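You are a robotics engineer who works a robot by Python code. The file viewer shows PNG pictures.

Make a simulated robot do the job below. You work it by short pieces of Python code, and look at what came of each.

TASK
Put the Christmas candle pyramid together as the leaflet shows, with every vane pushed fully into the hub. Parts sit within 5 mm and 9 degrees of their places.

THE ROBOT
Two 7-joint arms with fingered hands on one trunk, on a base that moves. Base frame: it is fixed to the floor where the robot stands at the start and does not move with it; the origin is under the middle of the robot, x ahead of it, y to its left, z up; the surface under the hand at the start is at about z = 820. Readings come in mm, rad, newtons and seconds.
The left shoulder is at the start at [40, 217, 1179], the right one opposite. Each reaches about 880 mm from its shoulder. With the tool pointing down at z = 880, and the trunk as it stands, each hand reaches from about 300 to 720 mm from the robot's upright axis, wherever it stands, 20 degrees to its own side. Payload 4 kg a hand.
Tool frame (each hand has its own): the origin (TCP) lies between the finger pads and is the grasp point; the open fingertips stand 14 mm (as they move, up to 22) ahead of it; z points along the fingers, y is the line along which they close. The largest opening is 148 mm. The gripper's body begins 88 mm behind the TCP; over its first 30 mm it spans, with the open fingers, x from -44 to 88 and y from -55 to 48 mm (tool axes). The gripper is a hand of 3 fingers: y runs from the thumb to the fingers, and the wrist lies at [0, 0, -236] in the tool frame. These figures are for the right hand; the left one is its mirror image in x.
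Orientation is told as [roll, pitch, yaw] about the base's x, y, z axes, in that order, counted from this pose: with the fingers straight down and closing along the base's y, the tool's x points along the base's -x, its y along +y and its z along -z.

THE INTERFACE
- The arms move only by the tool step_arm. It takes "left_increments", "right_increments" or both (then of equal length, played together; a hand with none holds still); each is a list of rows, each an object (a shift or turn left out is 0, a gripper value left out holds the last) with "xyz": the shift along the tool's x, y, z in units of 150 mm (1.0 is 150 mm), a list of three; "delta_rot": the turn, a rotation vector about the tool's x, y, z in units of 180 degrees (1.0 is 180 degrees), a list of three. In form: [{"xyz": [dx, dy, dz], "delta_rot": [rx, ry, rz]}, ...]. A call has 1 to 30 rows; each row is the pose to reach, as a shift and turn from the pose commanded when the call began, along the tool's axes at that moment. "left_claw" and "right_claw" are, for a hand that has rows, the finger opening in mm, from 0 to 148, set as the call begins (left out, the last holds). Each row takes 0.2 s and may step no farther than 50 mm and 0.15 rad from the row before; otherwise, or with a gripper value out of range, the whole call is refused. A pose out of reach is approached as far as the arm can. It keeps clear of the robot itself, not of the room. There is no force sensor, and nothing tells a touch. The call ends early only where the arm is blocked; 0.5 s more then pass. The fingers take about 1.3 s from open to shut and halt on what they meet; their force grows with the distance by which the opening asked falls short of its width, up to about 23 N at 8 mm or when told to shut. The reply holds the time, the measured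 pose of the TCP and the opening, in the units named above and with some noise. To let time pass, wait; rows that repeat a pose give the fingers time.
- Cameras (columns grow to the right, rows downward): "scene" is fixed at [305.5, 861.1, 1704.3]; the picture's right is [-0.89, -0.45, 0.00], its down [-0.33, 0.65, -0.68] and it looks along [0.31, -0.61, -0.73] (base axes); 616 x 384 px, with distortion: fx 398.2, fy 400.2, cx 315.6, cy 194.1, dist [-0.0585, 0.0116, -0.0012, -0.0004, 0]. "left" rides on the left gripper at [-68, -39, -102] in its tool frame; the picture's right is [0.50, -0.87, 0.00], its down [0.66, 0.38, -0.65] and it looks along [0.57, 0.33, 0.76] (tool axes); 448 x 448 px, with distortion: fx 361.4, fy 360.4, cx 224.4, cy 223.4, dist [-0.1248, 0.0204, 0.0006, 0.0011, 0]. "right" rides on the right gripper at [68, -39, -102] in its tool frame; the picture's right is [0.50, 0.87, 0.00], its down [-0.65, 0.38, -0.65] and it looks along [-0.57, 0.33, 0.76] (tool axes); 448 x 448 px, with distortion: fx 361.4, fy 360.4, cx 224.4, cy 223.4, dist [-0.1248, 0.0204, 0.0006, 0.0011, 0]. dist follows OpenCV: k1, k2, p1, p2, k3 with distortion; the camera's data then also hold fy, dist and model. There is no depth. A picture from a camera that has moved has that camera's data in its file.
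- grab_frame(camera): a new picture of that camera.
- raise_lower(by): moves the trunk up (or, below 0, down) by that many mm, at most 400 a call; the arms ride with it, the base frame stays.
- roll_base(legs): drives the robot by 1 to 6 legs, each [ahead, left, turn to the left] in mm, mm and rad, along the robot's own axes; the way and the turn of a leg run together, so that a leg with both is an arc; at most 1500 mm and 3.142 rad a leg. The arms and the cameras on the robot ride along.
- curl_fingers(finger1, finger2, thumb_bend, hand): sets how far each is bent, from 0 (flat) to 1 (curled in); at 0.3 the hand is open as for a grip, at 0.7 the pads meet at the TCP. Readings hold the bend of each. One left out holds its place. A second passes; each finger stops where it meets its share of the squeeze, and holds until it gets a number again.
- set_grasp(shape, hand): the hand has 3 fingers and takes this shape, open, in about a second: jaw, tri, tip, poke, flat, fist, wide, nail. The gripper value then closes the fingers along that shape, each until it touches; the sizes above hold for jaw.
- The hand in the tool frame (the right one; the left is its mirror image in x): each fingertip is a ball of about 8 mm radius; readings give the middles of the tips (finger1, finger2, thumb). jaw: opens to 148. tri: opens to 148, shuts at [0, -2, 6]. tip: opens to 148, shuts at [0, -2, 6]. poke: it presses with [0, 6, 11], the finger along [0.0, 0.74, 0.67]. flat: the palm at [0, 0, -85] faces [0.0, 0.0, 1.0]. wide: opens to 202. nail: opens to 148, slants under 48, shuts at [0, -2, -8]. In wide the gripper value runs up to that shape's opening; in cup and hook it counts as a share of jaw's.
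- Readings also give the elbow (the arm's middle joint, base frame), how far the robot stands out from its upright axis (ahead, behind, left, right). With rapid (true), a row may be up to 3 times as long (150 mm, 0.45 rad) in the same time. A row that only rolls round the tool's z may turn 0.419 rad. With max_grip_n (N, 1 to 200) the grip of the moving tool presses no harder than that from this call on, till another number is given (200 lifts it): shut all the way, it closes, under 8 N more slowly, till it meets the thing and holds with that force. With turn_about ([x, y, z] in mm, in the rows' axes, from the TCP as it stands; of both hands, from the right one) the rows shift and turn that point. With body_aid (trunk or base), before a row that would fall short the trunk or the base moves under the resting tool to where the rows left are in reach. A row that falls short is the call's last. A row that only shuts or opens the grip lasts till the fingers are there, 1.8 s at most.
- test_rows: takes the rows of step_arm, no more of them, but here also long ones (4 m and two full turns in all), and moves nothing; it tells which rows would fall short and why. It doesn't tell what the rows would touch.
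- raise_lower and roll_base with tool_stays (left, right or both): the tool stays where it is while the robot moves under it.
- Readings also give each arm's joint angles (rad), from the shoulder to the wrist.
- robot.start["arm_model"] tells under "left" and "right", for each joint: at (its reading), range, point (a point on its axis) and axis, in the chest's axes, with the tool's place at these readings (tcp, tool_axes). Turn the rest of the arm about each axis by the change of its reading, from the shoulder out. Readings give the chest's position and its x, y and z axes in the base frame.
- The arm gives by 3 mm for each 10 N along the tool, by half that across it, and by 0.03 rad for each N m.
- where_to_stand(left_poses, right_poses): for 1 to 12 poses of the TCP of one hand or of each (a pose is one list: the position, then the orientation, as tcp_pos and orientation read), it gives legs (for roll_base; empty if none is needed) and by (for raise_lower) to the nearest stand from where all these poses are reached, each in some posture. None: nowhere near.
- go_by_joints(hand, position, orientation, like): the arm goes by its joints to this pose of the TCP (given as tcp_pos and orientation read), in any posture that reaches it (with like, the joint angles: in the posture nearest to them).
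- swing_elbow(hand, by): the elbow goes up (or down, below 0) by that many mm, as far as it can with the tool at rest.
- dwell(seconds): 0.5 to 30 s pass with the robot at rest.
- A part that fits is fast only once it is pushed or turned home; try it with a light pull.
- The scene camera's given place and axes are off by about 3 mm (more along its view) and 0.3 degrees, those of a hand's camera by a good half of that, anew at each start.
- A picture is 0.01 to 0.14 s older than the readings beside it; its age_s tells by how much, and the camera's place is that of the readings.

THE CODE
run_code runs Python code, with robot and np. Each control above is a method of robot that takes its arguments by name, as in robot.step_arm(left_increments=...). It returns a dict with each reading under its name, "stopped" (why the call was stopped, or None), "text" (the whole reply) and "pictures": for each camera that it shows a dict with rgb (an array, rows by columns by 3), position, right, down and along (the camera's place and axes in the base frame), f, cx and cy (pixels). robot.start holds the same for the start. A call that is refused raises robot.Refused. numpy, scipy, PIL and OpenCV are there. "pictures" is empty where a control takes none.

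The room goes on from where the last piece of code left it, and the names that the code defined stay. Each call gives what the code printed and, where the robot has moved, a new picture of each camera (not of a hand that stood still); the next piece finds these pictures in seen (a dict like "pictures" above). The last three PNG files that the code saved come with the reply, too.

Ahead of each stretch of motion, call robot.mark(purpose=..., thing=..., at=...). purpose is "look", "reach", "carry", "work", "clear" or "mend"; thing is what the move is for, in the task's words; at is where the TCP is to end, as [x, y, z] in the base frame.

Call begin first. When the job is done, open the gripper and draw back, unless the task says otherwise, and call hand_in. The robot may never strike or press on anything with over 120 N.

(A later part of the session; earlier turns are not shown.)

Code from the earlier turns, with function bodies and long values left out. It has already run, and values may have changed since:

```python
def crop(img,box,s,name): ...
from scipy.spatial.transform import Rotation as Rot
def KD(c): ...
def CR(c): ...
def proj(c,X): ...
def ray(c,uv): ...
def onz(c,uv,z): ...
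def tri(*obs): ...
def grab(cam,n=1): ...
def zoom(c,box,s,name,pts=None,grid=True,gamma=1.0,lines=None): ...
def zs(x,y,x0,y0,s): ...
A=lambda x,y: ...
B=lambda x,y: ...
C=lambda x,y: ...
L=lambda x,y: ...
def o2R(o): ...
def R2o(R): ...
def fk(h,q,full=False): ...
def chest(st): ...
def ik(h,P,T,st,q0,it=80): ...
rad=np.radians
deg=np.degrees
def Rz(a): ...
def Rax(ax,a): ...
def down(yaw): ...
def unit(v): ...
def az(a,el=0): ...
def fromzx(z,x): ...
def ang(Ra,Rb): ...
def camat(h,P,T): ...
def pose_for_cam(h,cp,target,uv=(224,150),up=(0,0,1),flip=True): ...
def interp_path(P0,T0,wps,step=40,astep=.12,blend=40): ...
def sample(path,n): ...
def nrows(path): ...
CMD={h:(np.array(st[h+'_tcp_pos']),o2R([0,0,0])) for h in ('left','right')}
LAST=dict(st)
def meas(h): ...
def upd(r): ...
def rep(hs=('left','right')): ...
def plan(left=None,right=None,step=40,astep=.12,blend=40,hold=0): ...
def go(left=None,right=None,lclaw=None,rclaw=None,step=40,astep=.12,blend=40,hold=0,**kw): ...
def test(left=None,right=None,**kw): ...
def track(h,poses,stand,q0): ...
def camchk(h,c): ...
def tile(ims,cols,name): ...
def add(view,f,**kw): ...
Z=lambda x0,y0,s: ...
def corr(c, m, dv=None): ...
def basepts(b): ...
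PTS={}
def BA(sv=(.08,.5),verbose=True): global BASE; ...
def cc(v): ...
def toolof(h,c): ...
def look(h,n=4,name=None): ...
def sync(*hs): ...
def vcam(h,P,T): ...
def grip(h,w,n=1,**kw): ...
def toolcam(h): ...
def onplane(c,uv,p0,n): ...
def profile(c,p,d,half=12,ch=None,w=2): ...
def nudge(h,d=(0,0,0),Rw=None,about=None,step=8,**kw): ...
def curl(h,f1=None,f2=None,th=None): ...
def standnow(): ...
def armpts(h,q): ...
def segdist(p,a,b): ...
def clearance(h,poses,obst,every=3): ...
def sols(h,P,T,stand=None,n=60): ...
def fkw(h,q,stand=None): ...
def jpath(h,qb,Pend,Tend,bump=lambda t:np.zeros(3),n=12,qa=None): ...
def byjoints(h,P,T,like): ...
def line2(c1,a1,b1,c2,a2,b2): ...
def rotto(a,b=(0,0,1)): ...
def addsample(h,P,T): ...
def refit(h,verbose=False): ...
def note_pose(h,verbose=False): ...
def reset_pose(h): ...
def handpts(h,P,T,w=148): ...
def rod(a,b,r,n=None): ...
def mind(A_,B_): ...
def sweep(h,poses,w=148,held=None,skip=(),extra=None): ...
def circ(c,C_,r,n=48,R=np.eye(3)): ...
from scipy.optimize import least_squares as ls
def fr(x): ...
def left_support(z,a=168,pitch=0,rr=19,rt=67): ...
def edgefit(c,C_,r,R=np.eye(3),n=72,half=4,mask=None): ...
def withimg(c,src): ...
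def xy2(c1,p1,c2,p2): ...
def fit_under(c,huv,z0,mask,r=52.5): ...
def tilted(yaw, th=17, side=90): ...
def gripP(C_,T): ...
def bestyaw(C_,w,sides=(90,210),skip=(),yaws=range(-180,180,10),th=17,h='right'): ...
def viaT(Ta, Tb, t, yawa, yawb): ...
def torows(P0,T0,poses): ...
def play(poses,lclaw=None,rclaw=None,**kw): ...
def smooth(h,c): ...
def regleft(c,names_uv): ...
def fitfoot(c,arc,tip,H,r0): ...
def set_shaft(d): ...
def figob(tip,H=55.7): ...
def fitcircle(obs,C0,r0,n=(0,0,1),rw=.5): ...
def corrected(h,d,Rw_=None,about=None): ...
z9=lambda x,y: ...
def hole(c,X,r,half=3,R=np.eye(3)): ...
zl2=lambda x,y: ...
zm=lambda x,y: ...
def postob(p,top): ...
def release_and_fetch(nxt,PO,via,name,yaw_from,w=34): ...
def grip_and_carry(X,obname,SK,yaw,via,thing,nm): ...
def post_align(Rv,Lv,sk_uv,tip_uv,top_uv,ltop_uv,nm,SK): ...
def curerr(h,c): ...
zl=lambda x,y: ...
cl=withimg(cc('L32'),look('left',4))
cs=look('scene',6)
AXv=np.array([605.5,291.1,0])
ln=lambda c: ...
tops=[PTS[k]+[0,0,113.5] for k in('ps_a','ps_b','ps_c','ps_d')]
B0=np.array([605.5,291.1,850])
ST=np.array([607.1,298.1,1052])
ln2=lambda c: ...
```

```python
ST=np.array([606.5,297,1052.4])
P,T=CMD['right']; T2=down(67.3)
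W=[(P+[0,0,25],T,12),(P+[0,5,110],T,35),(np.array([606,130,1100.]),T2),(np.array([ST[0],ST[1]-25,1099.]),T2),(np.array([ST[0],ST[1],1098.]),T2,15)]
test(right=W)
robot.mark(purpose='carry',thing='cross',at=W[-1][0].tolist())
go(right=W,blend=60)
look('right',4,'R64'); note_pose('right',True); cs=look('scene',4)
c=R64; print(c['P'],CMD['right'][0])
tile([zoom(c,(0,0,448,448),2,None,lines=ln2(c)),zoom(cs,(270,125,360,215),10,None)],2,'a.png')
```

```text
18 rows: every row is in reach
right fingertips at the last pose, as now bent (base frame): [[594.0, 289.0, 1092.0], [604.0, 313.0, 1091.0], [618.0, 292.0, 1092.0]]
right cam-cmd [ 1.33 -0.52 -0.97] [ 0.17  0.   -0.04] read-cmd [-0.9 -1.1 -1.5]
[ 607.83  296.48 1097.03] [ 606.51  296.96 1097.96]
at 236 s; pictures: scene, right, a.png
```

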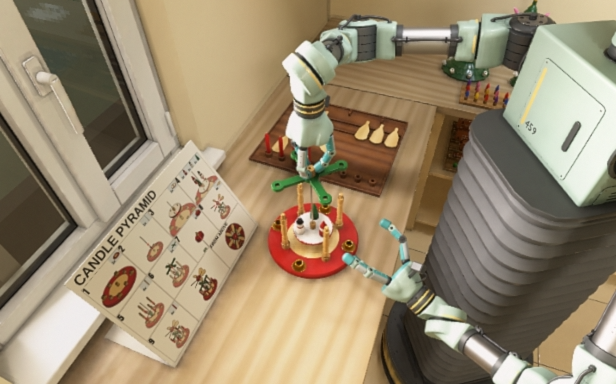

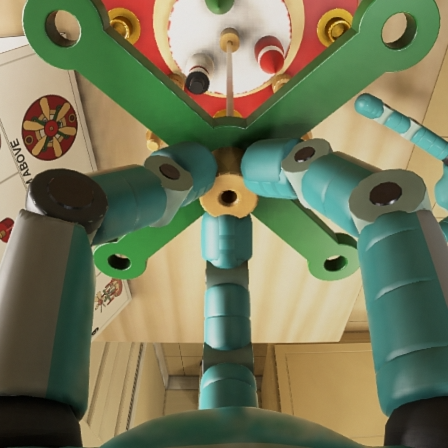

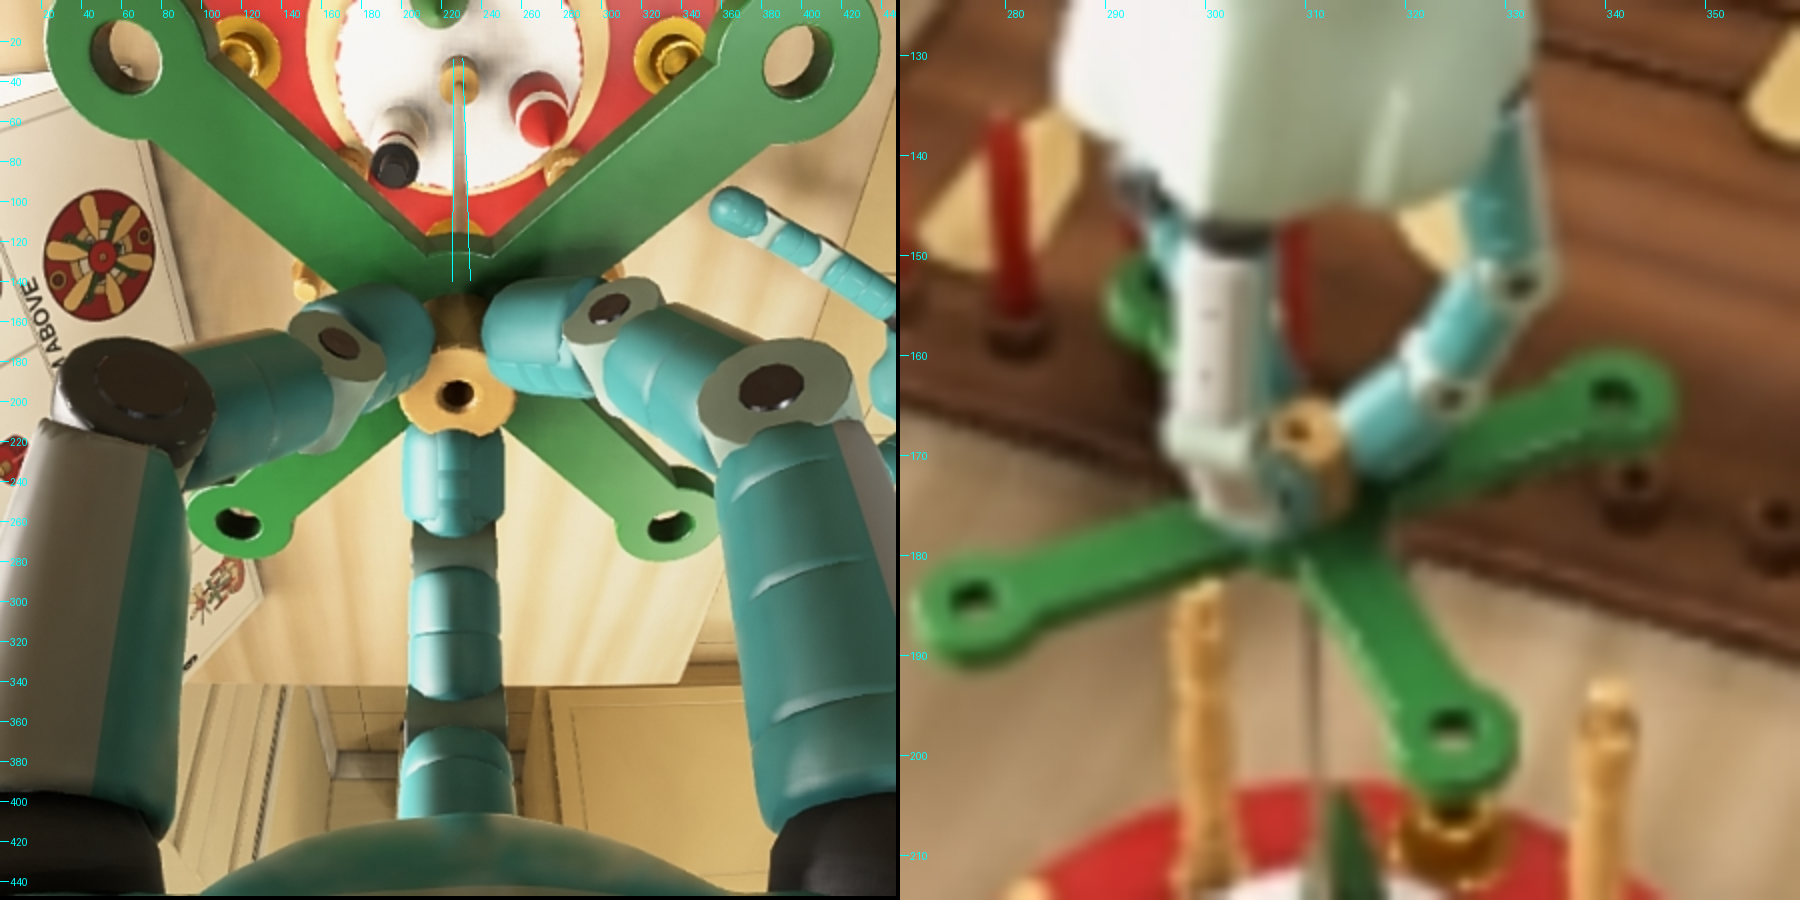

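```python
CM=np.array([[*(78.1*az(a)[:2]),0] for a in(45,135,225,315)]+[[0,0,18.6]])
def crossfit(c,x0,radii=(5.8,5.8,5.8,5.8,3.4),it=2,uv0=None,use=range(5)):
    x=np.array(x0,float); use=list(use)
    W_=lambda x:x[:3]+Rot.from_rotvec(x[3:]).apply(CM)
    if uv0 is not None:
        x=ls(lambda x:(proj(c,W_(x))-uv0)[use].ravel(),x).x
    for k in range(it):
        R_=Rot.from_rotvec(x[3:]).as_matrix()
        uv=np.array([hole(c,p,r,2,R_) for p,r in zip(W_(x)[use],np.array(radii)[use])])
        s=ls(lambda x:(proj(c,W_(x))[use]-uv).ravel(),x); x=s.x
    R_=Rot.from_rotvec(x[3:]).as_matrix()
    print('centre(top of arms)',x[:3].round(1),'rot',deg(x[3:]).round(2),'res',s.fun.round(1),'in tool',(c['T'].T@(x[:3]-c['P'])).round(1))
    return x,R_,W_(x)
x,R_,Wp=crossfit(R63,[606,-72,835.7,0,0,rad(4.7)],uv0=np.array([(117,268),(337,268),(405,35),(57,32),(229,204)]))
x,R_,Wp=crossfit(R64,[606,297,1078,0,0,rad(7)],uv0=np.array([(119,262),(335,263),(398,30),(63,28),(228,196)]))
print(LAST['right_width'],LAST['right_fingertips'])
print('bottom',x[:3]+R_@[0,0,-9.3])
zoom(R64,(0,0,448,300),4,'a.png',lines=[circ(R64,p,r,R=R_) for p,r in zip(Wp,(5.8,5.8,5.8,5.8,3.4))]+[circ(R64,Wp[4],11,R=R_)])
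```

```text
centre(top of arms) [606.5 -70.9 836.2] rot [-0.56  0.23  4.44] res [ 0.1  0.2 -0.2  0.2  0.3  0.2 -0.2  0.3 -0.1 -0.9] in tool [-1.1  0.7 15.6]
centre(top of arms) [ 607.6  298.1 1076.6] rot [0.41 0.73 6.78] res [ 0.4 -0.3 -0.2  0.7 -0.2  0.3 -0.6 -0.   0.8 -0.5] in tool [-1.4  0.8 20.4]
14.3 [[11.9, 6.9, 5.9], [-14.1, 7.5, 4.9], [-0.4, -13.1, 5.4]]
bottom [ 607.52  298.16 1067.29]
at 236 s; pictures: a.png
```

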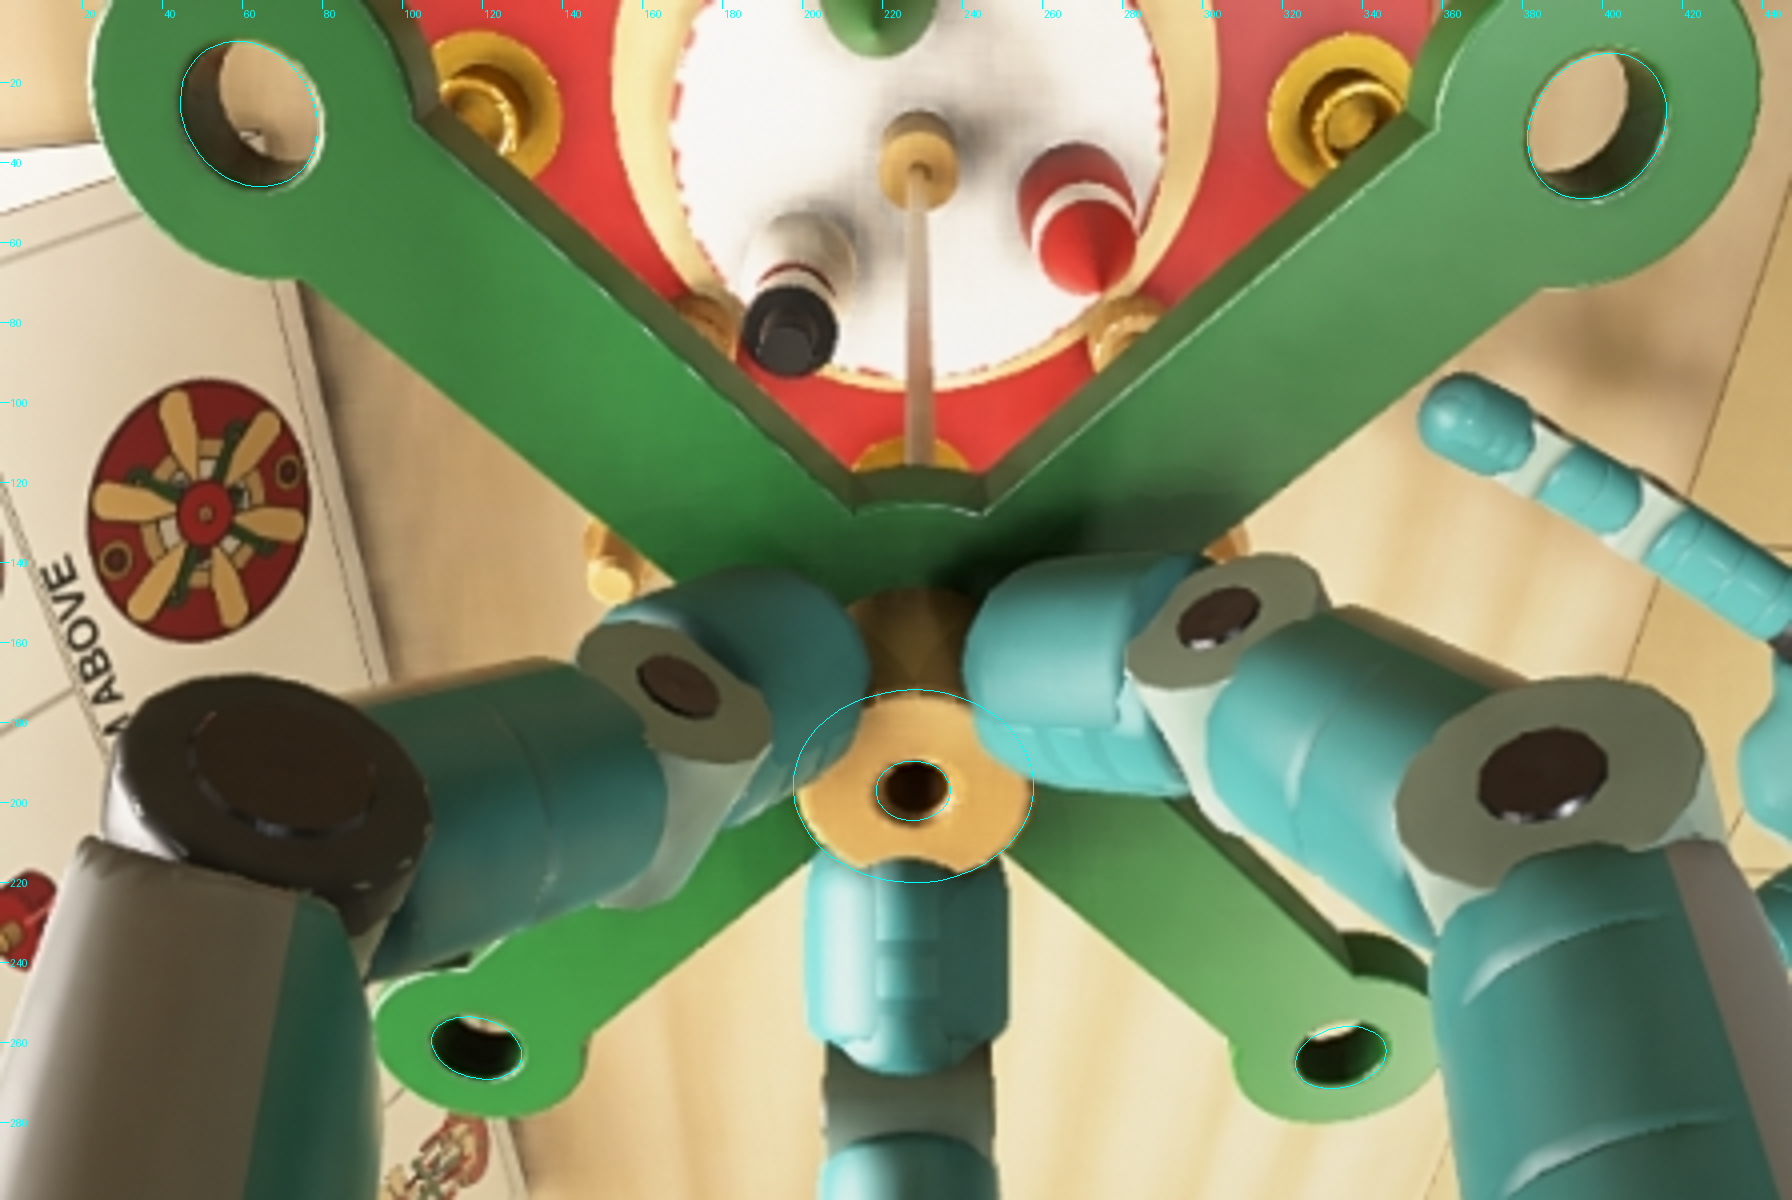

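```python
P,T=CMD['right']
d=np.array([-.4,-.9,0])
robot.mark(purpose='carry',thing='cross',at=(P+d+[0,0,-46]).tolist())
go(right=[(P+d+[0,0,-9],T,6),(P+d+[0,0,-26],T,4)],blend=1)
look('right',2,'R65'); cl=withimg(cc('L32'),look('left',2))
x,R_,Wp=crossfit(R65,[x[0]-.4,x[1]-1,x[2]-26,*x[3:]],uv0=np.array([(119,262),(335,263),(398,30),(63,28),(228,196)]))
tile([zoom(R65,(0,0,448,448),2,None,lines=ln2(R65)),zoom(cl,(0,0,448,448),2,None,lines=ln2(cl))],2,'a.png')
```

```text
centre(top of arms) [ 606.   298.2 1050.3] rot [0.35 0.71 7.15] res [ 0.4 -0.3  0.1  0.5 -0.4  0.5 -0.7 -0.2  0.7 -0.5] in tool [-1.4  0.8 20.5]
at 238 s; pictures: scene, right, a.png
```

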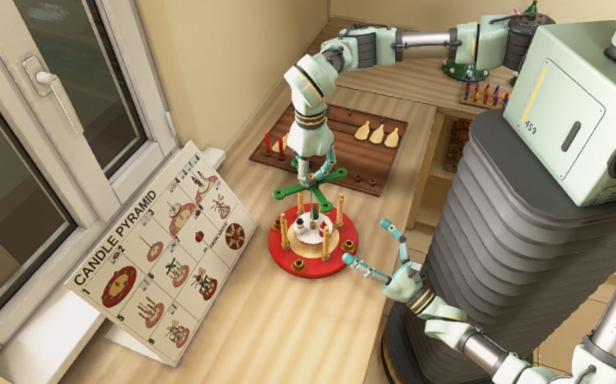

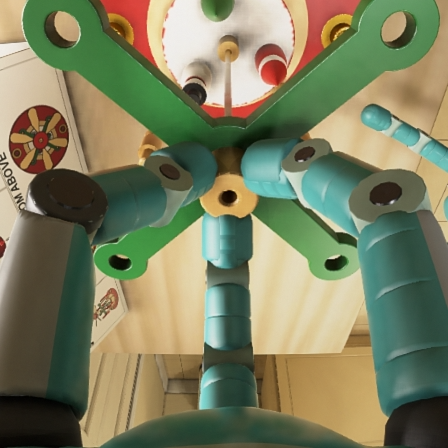

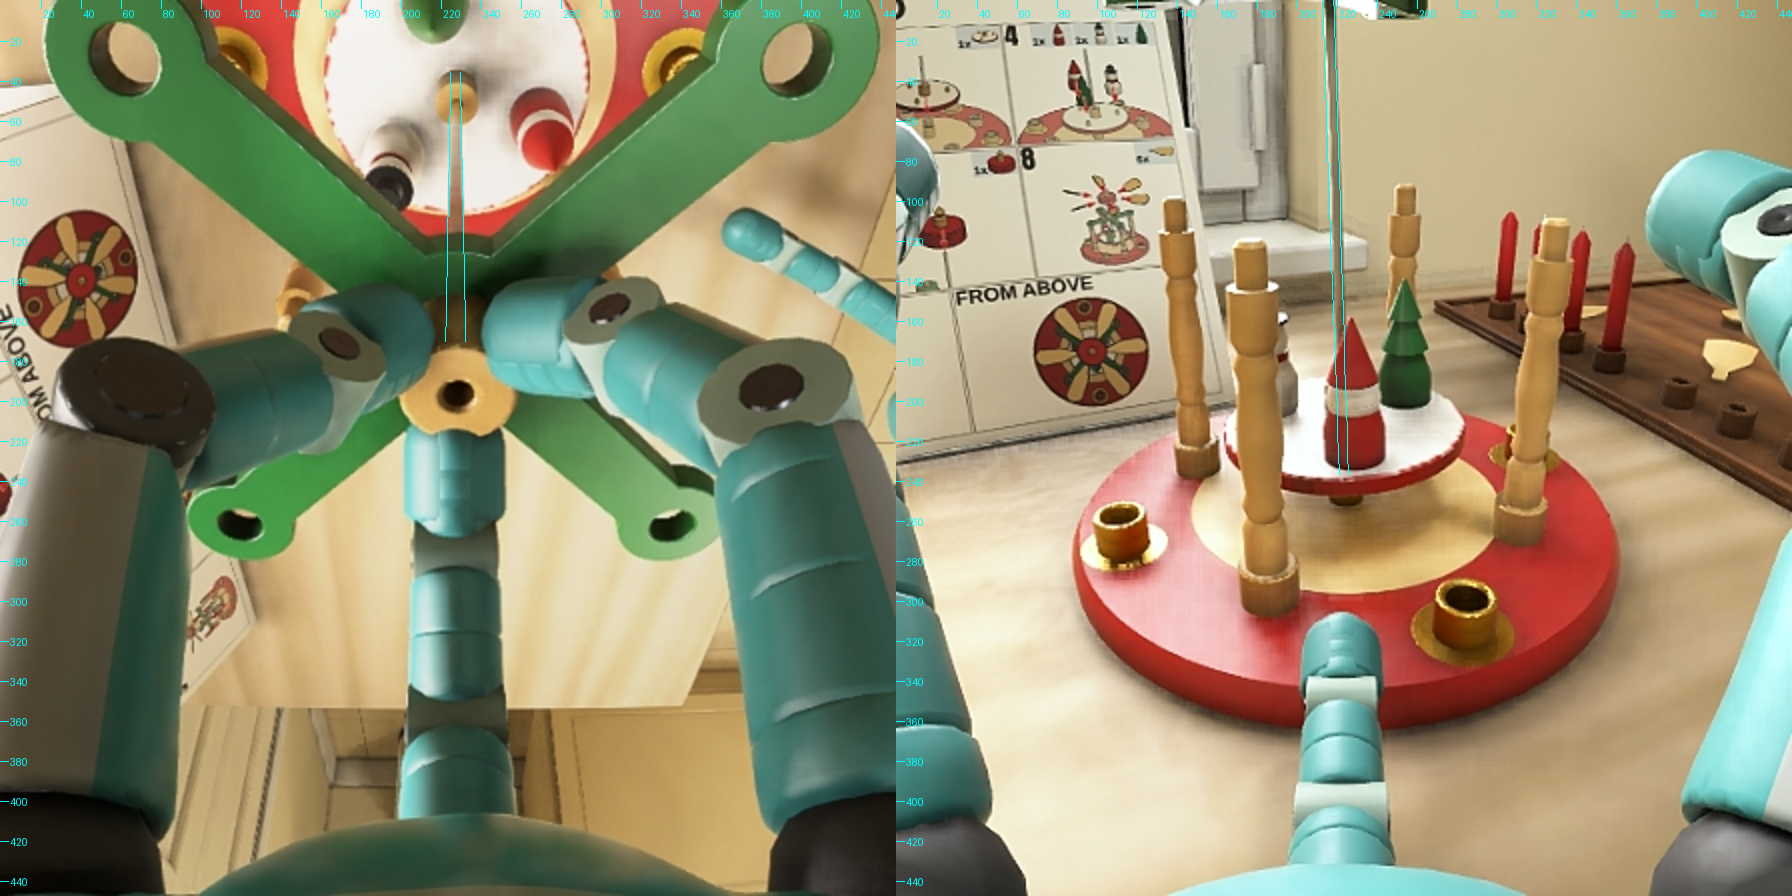

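```python
P,T=CMD['right']
Rw=Rot.from_rotvec(rad(np.array([-.35,-.7,0]))).as_matrix()
P2,T2=corrected('right',[-.8,-6.5,-69.5],Rw,x[:3])
robot.mark(purpose='carry',thing='cross',at=P2.tolist())
go(right=[(P2+[0,0,30],T2,10),(P2,T2,10)],blend=10)
look('right',3,'R66'); cl=withimg(cc('L32'),look('left',3))
x,R_,Wp=crossfit(R66,[605.5,291,981,0,0,x[5]],uv0=np.array([(119,262),(335,263),(398,30),(63,28),(228,196)]))
print(Wp.round(1)); print(np.array(tops).round(1))
tile([zoom(R66,(0,0,448,448),2,None,lines=[circ(R66,t,5) for t in tops]),zoom(cl,(100,30,400,200),3,None,lines=[circ(cl,p,5.8) for p in Wp[:4]])],2,'a.png')
```

```text
centre(top of arms) [603.7 292.5 980.9] rot [-0.32 -0.35  6.57] res [ 0.3  0.1 -0.1  0.2  0.1  0.3 -0.4  0.   0.2 -0.6] in tool [-1.4  1.2 20.3]
[[652.2 353.7 980.9]
 [542.5 341.1 980.3]
 [555.1 231.4 981. ]
 [664.8 244.  981.6]
 [603.5 292.6 999.5]]
[[557.2 229.5 966.5]
 [667.  242.8 966.5]
 [653.7 352.6 966.5]
 [543.9 339.3 966.5]]
at 240 s; pictures: scene, right, a.png
```

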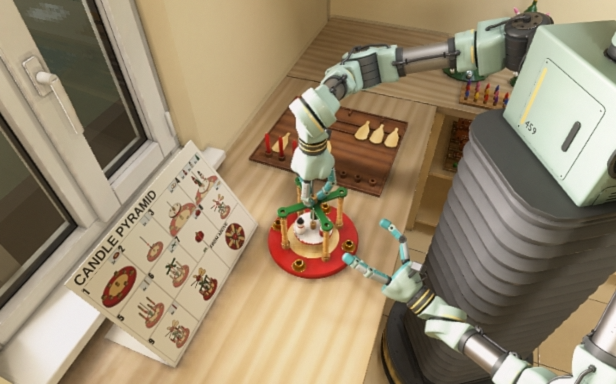

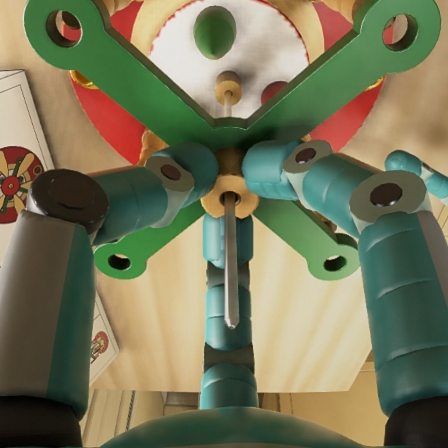

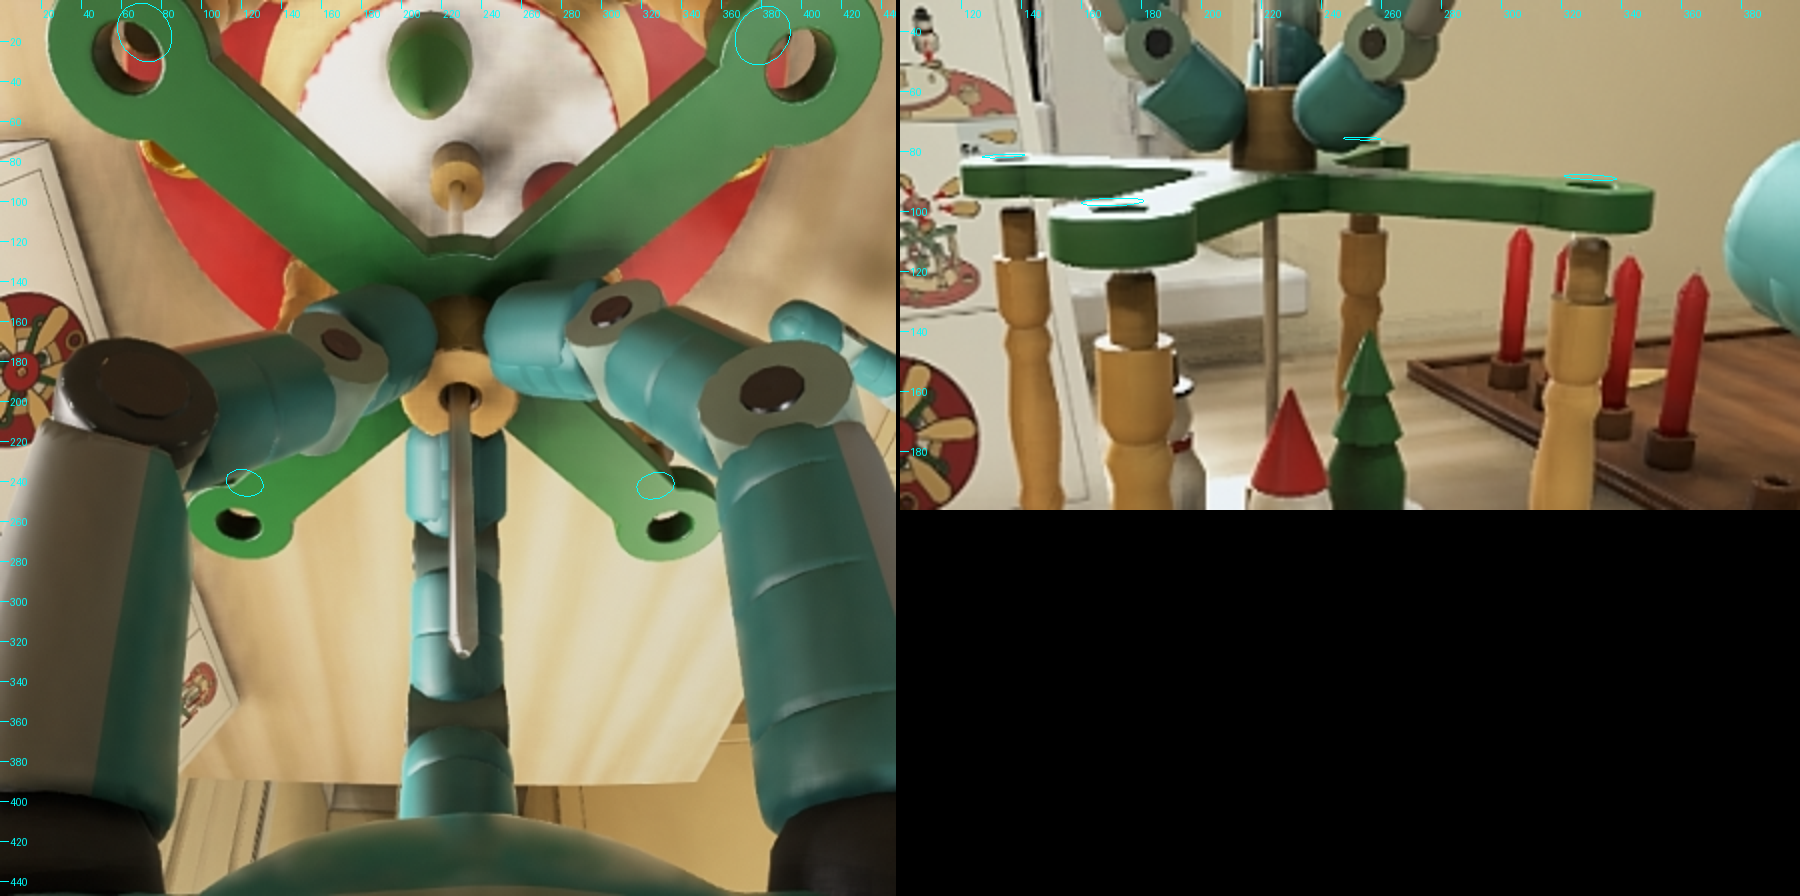

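```python
print(R66['P'],meas('right')[0],CMD['right'][0])
def ov(c,Wp,R_): 
    L=[]
    for p in Wp[:4]: L+= [circ(c,p,13,R=R_),circ(c,p+R_@[0,0,-9.3],13,R=R_),circ(c,p,5.8,R=R_)]
    for t in tops: L+=[circ(c,t+[0,0,-1],5),circ(c,t+[0,0,-13],8)]
    return L
L=ov(cl,Wp,R_)
tile([zoom(cl,(115,70,175,130),14,None,lines=L),zoom(cl,(145,88,205,148),14,None,lines=L),zoom(cl,(220,60,280,120),14,None,lines=L),zoom(cl,(297,78,357,138),14,None,lines=L)],2,'a.png')
```

```text
[ 604.08  290.91 1001.29] [ 605.   290.9 1001. ] [ 605.04  289.69 1002.47]
at 240 s; pictures: a.png
```

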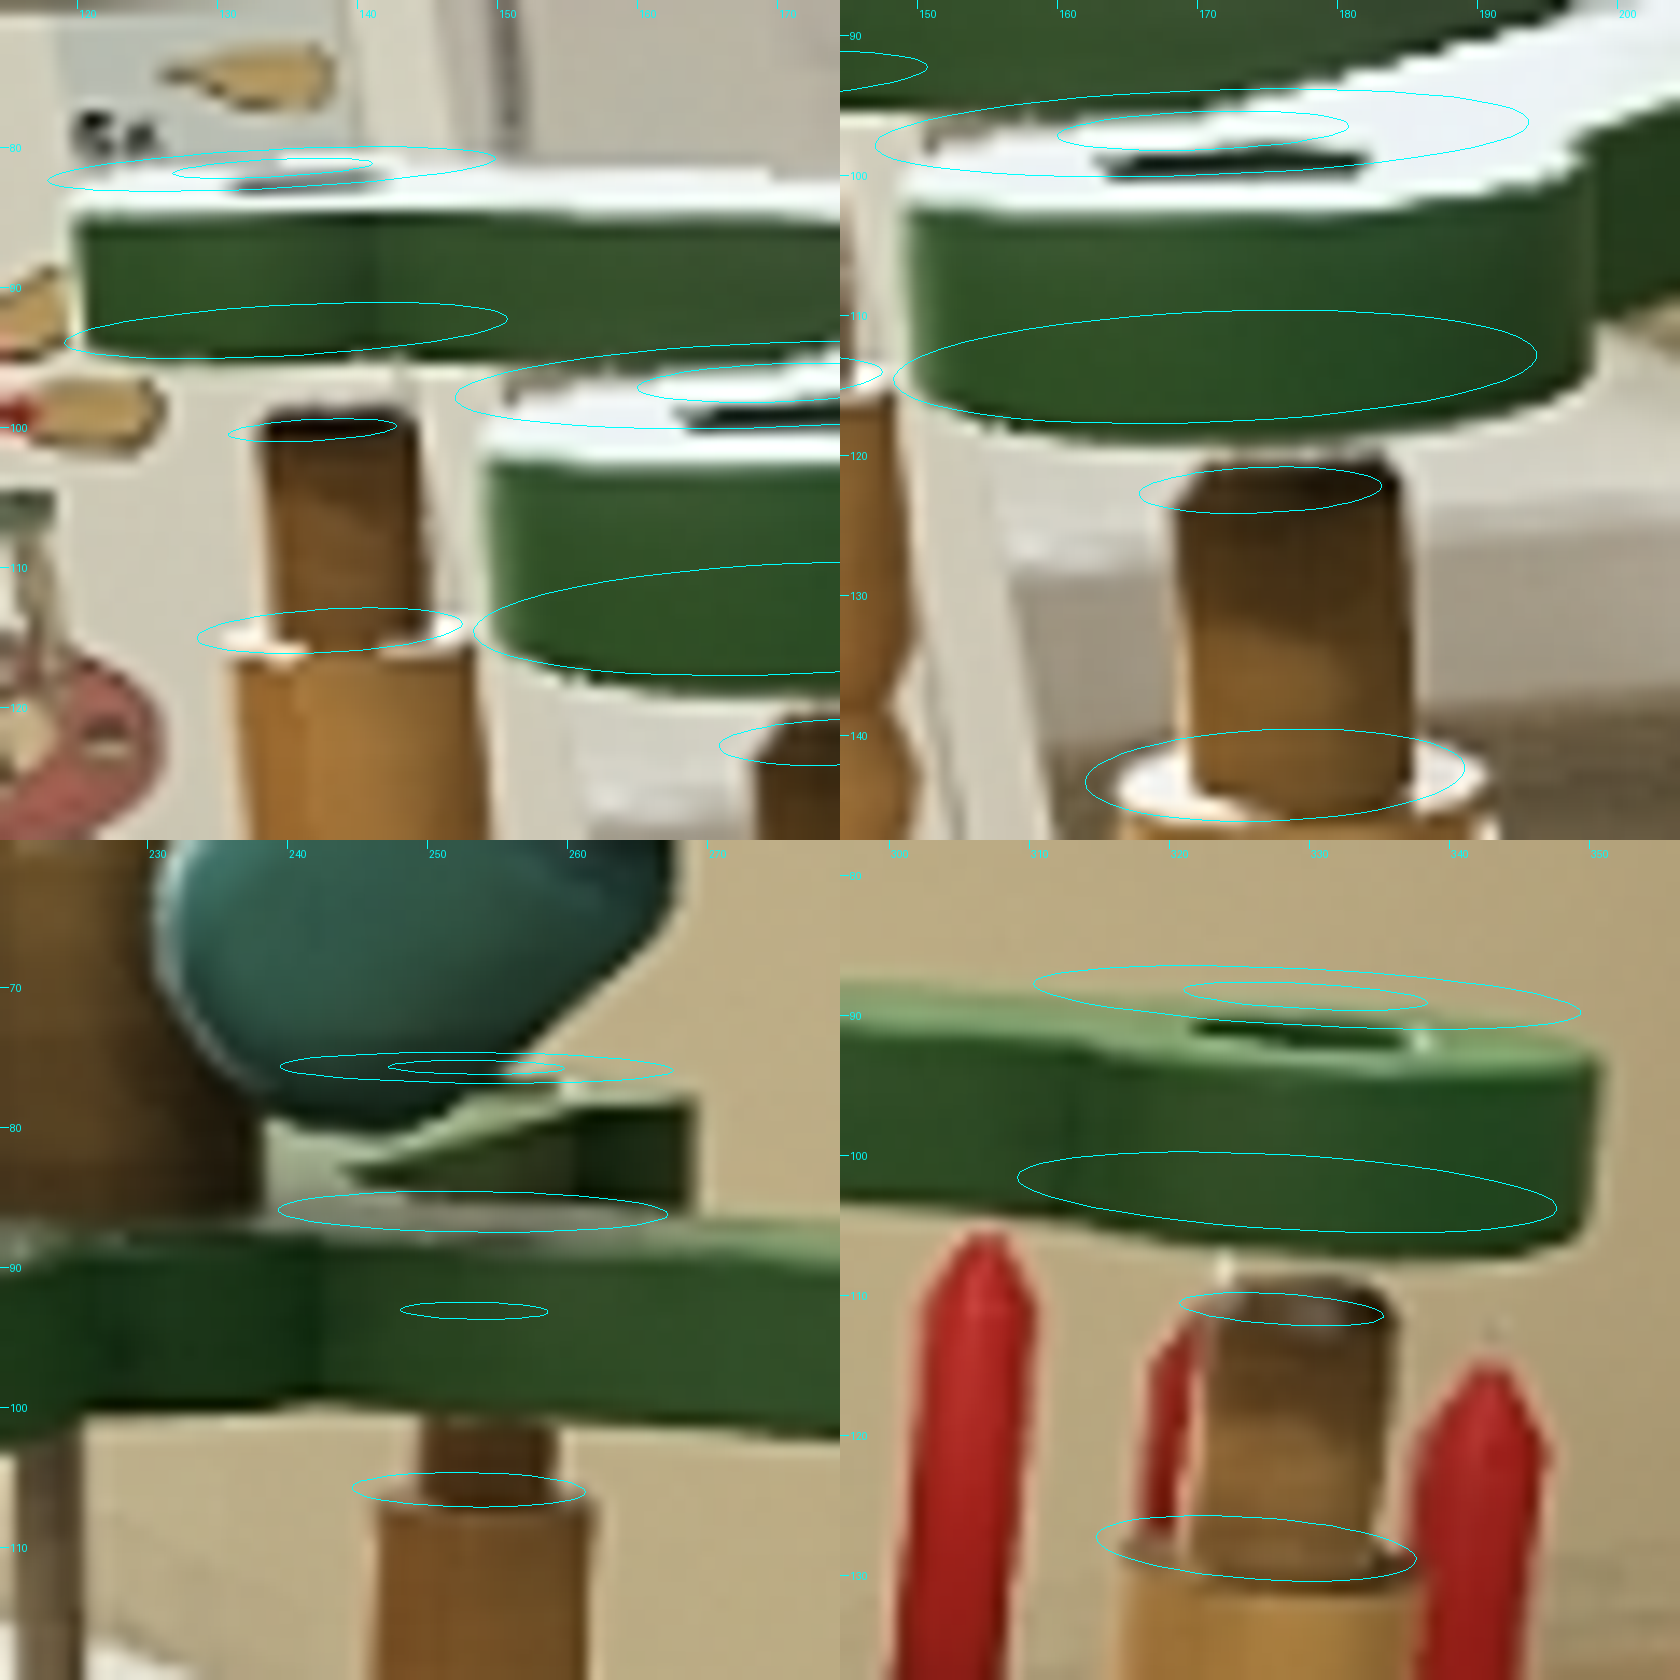

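```python
c=R66
L=[]
for p in Wp[:4]: L+= [circ(c,p+R_@[0,0,-9.3],5.8,R=R_),circ(c,p,5.8,R=R_)]
for t in tops: L+=[circ(c,t+[0,0,-1],4.7),circ(c,t+[0,0,-13],7.3)]
L2=[circ(c,[605.5,291.1,839.7],122,200),circ(c,[605.5,291.1,895.6],7.5),circ(c,[605.5,291.1,875],52,100)]+[circ(c,PTS[k],9) for k in('cs_b','cs_c')]
tile([zoom(c,(35,0,105,70),12,None,lines=L,gamma=.6),zoom(c,(355,0,425,70),12,None,lines=L,gamma=.6)],2,'a.png')
zoom(c,(50,0,400,200),5,'b.png',lines=L2)
```

```text
at 240 s; pictures: a.png, b.png
```

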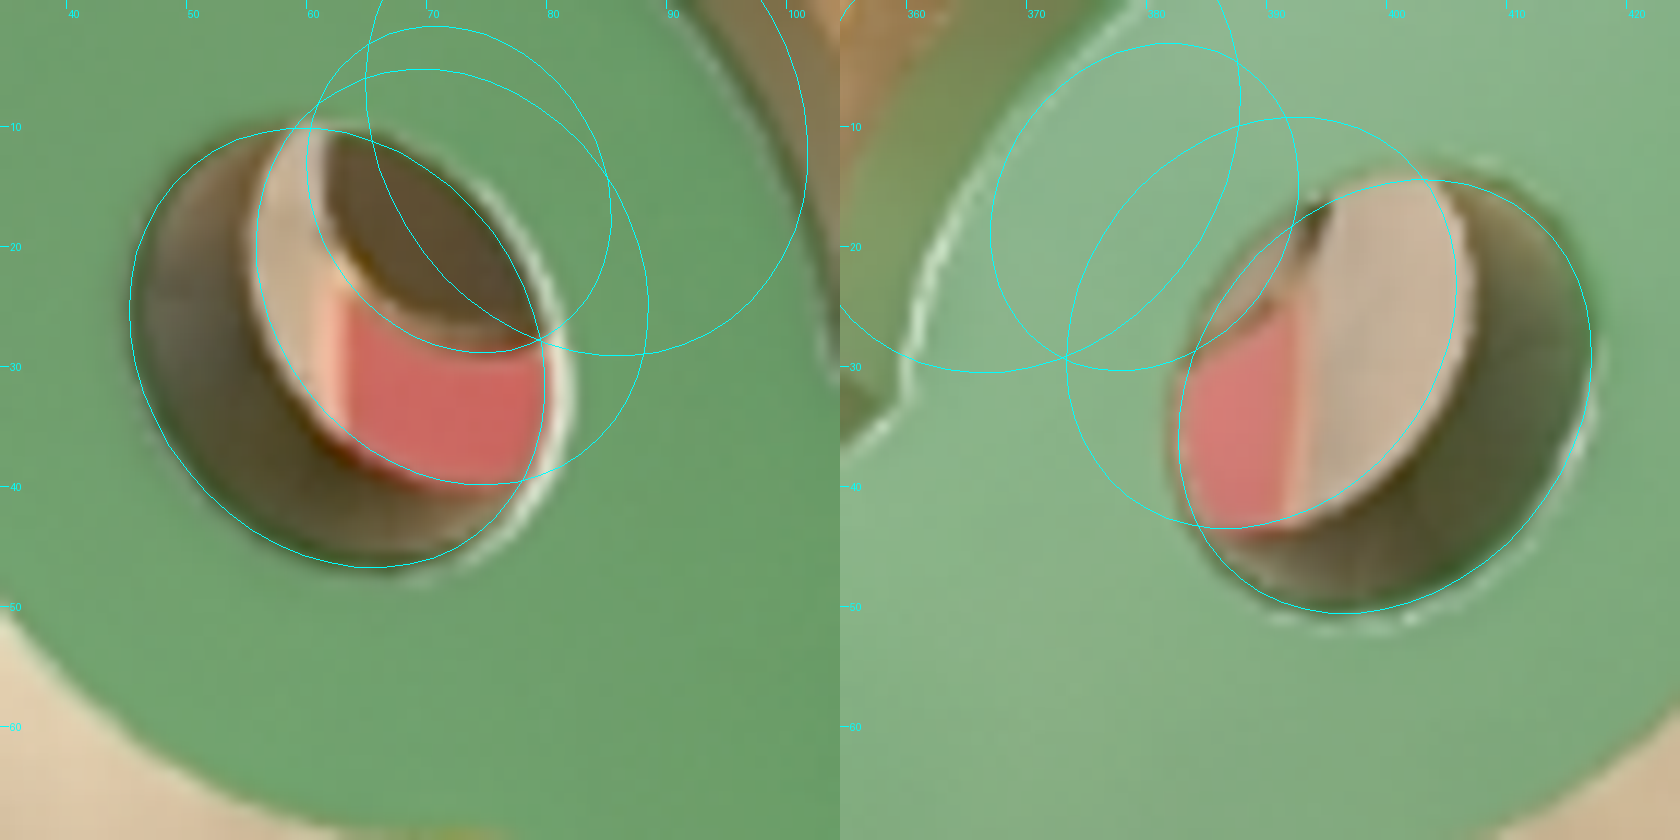

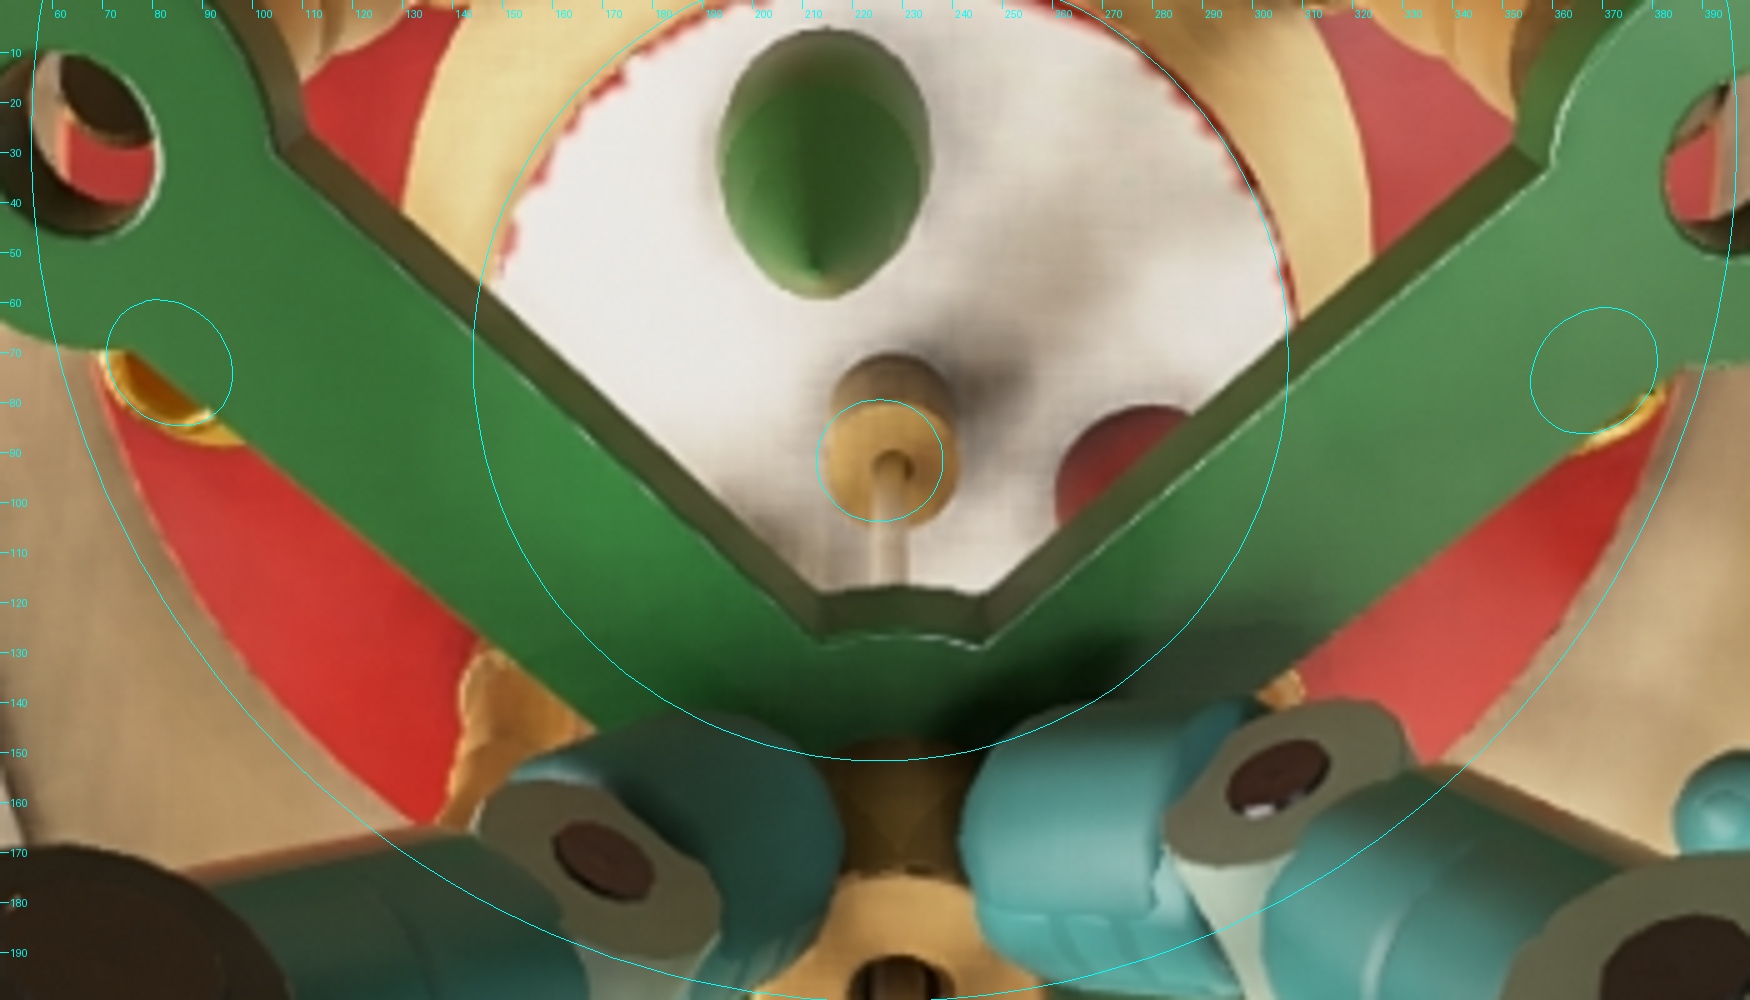

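```python
P2,T2=corrected('right',[1.0,-.8,0],Rz(.4)@Rot.from_rotvec(rad(np.array([.15,.15,0]))).as_matrix(),x[:3])
robot.mark(purpose='carry',thing='cross',at=(P2+[0,0,-18]).tolist())
go(right=[(P2+[0,0,-1],T2,1.5),(P2+[0,0,-9],T2,2.5),(P2+[0,0,-18],T2,3)],blend=.5)
look('right',3,'R67'); cl=withimg(cc('L32'),look('left',3))
x,R_,Wp=crossfit(R67,[605.5,291,963,0,0,x[5]],uv0=np.array([(119,262),(335,263),(398,30),(63,28),(228,196)]))
print(R67['P'],meas('right')[0],CMD['right'][0])
tile([zoom(R67,(0,0,448,448),2,None),zoom(cl,(100,30,400,200),3,None)],2,'a.png')
```

```text
centre(top of arms) [605.2 291.1 964.3] rot [-0.08 -0.62  6.99] res [ 0.1 -0.4 -0.1  0.6 -0.2  0.2 -0.6  0.2  0.8 -0.6] in tool [-1.4  1.3 20.3]
[605.63 289.45 984.56] [605.7 289.8 984.5] [606.12 288.85 984.46]
at 242 s; pictures: scene, right, a.png
```

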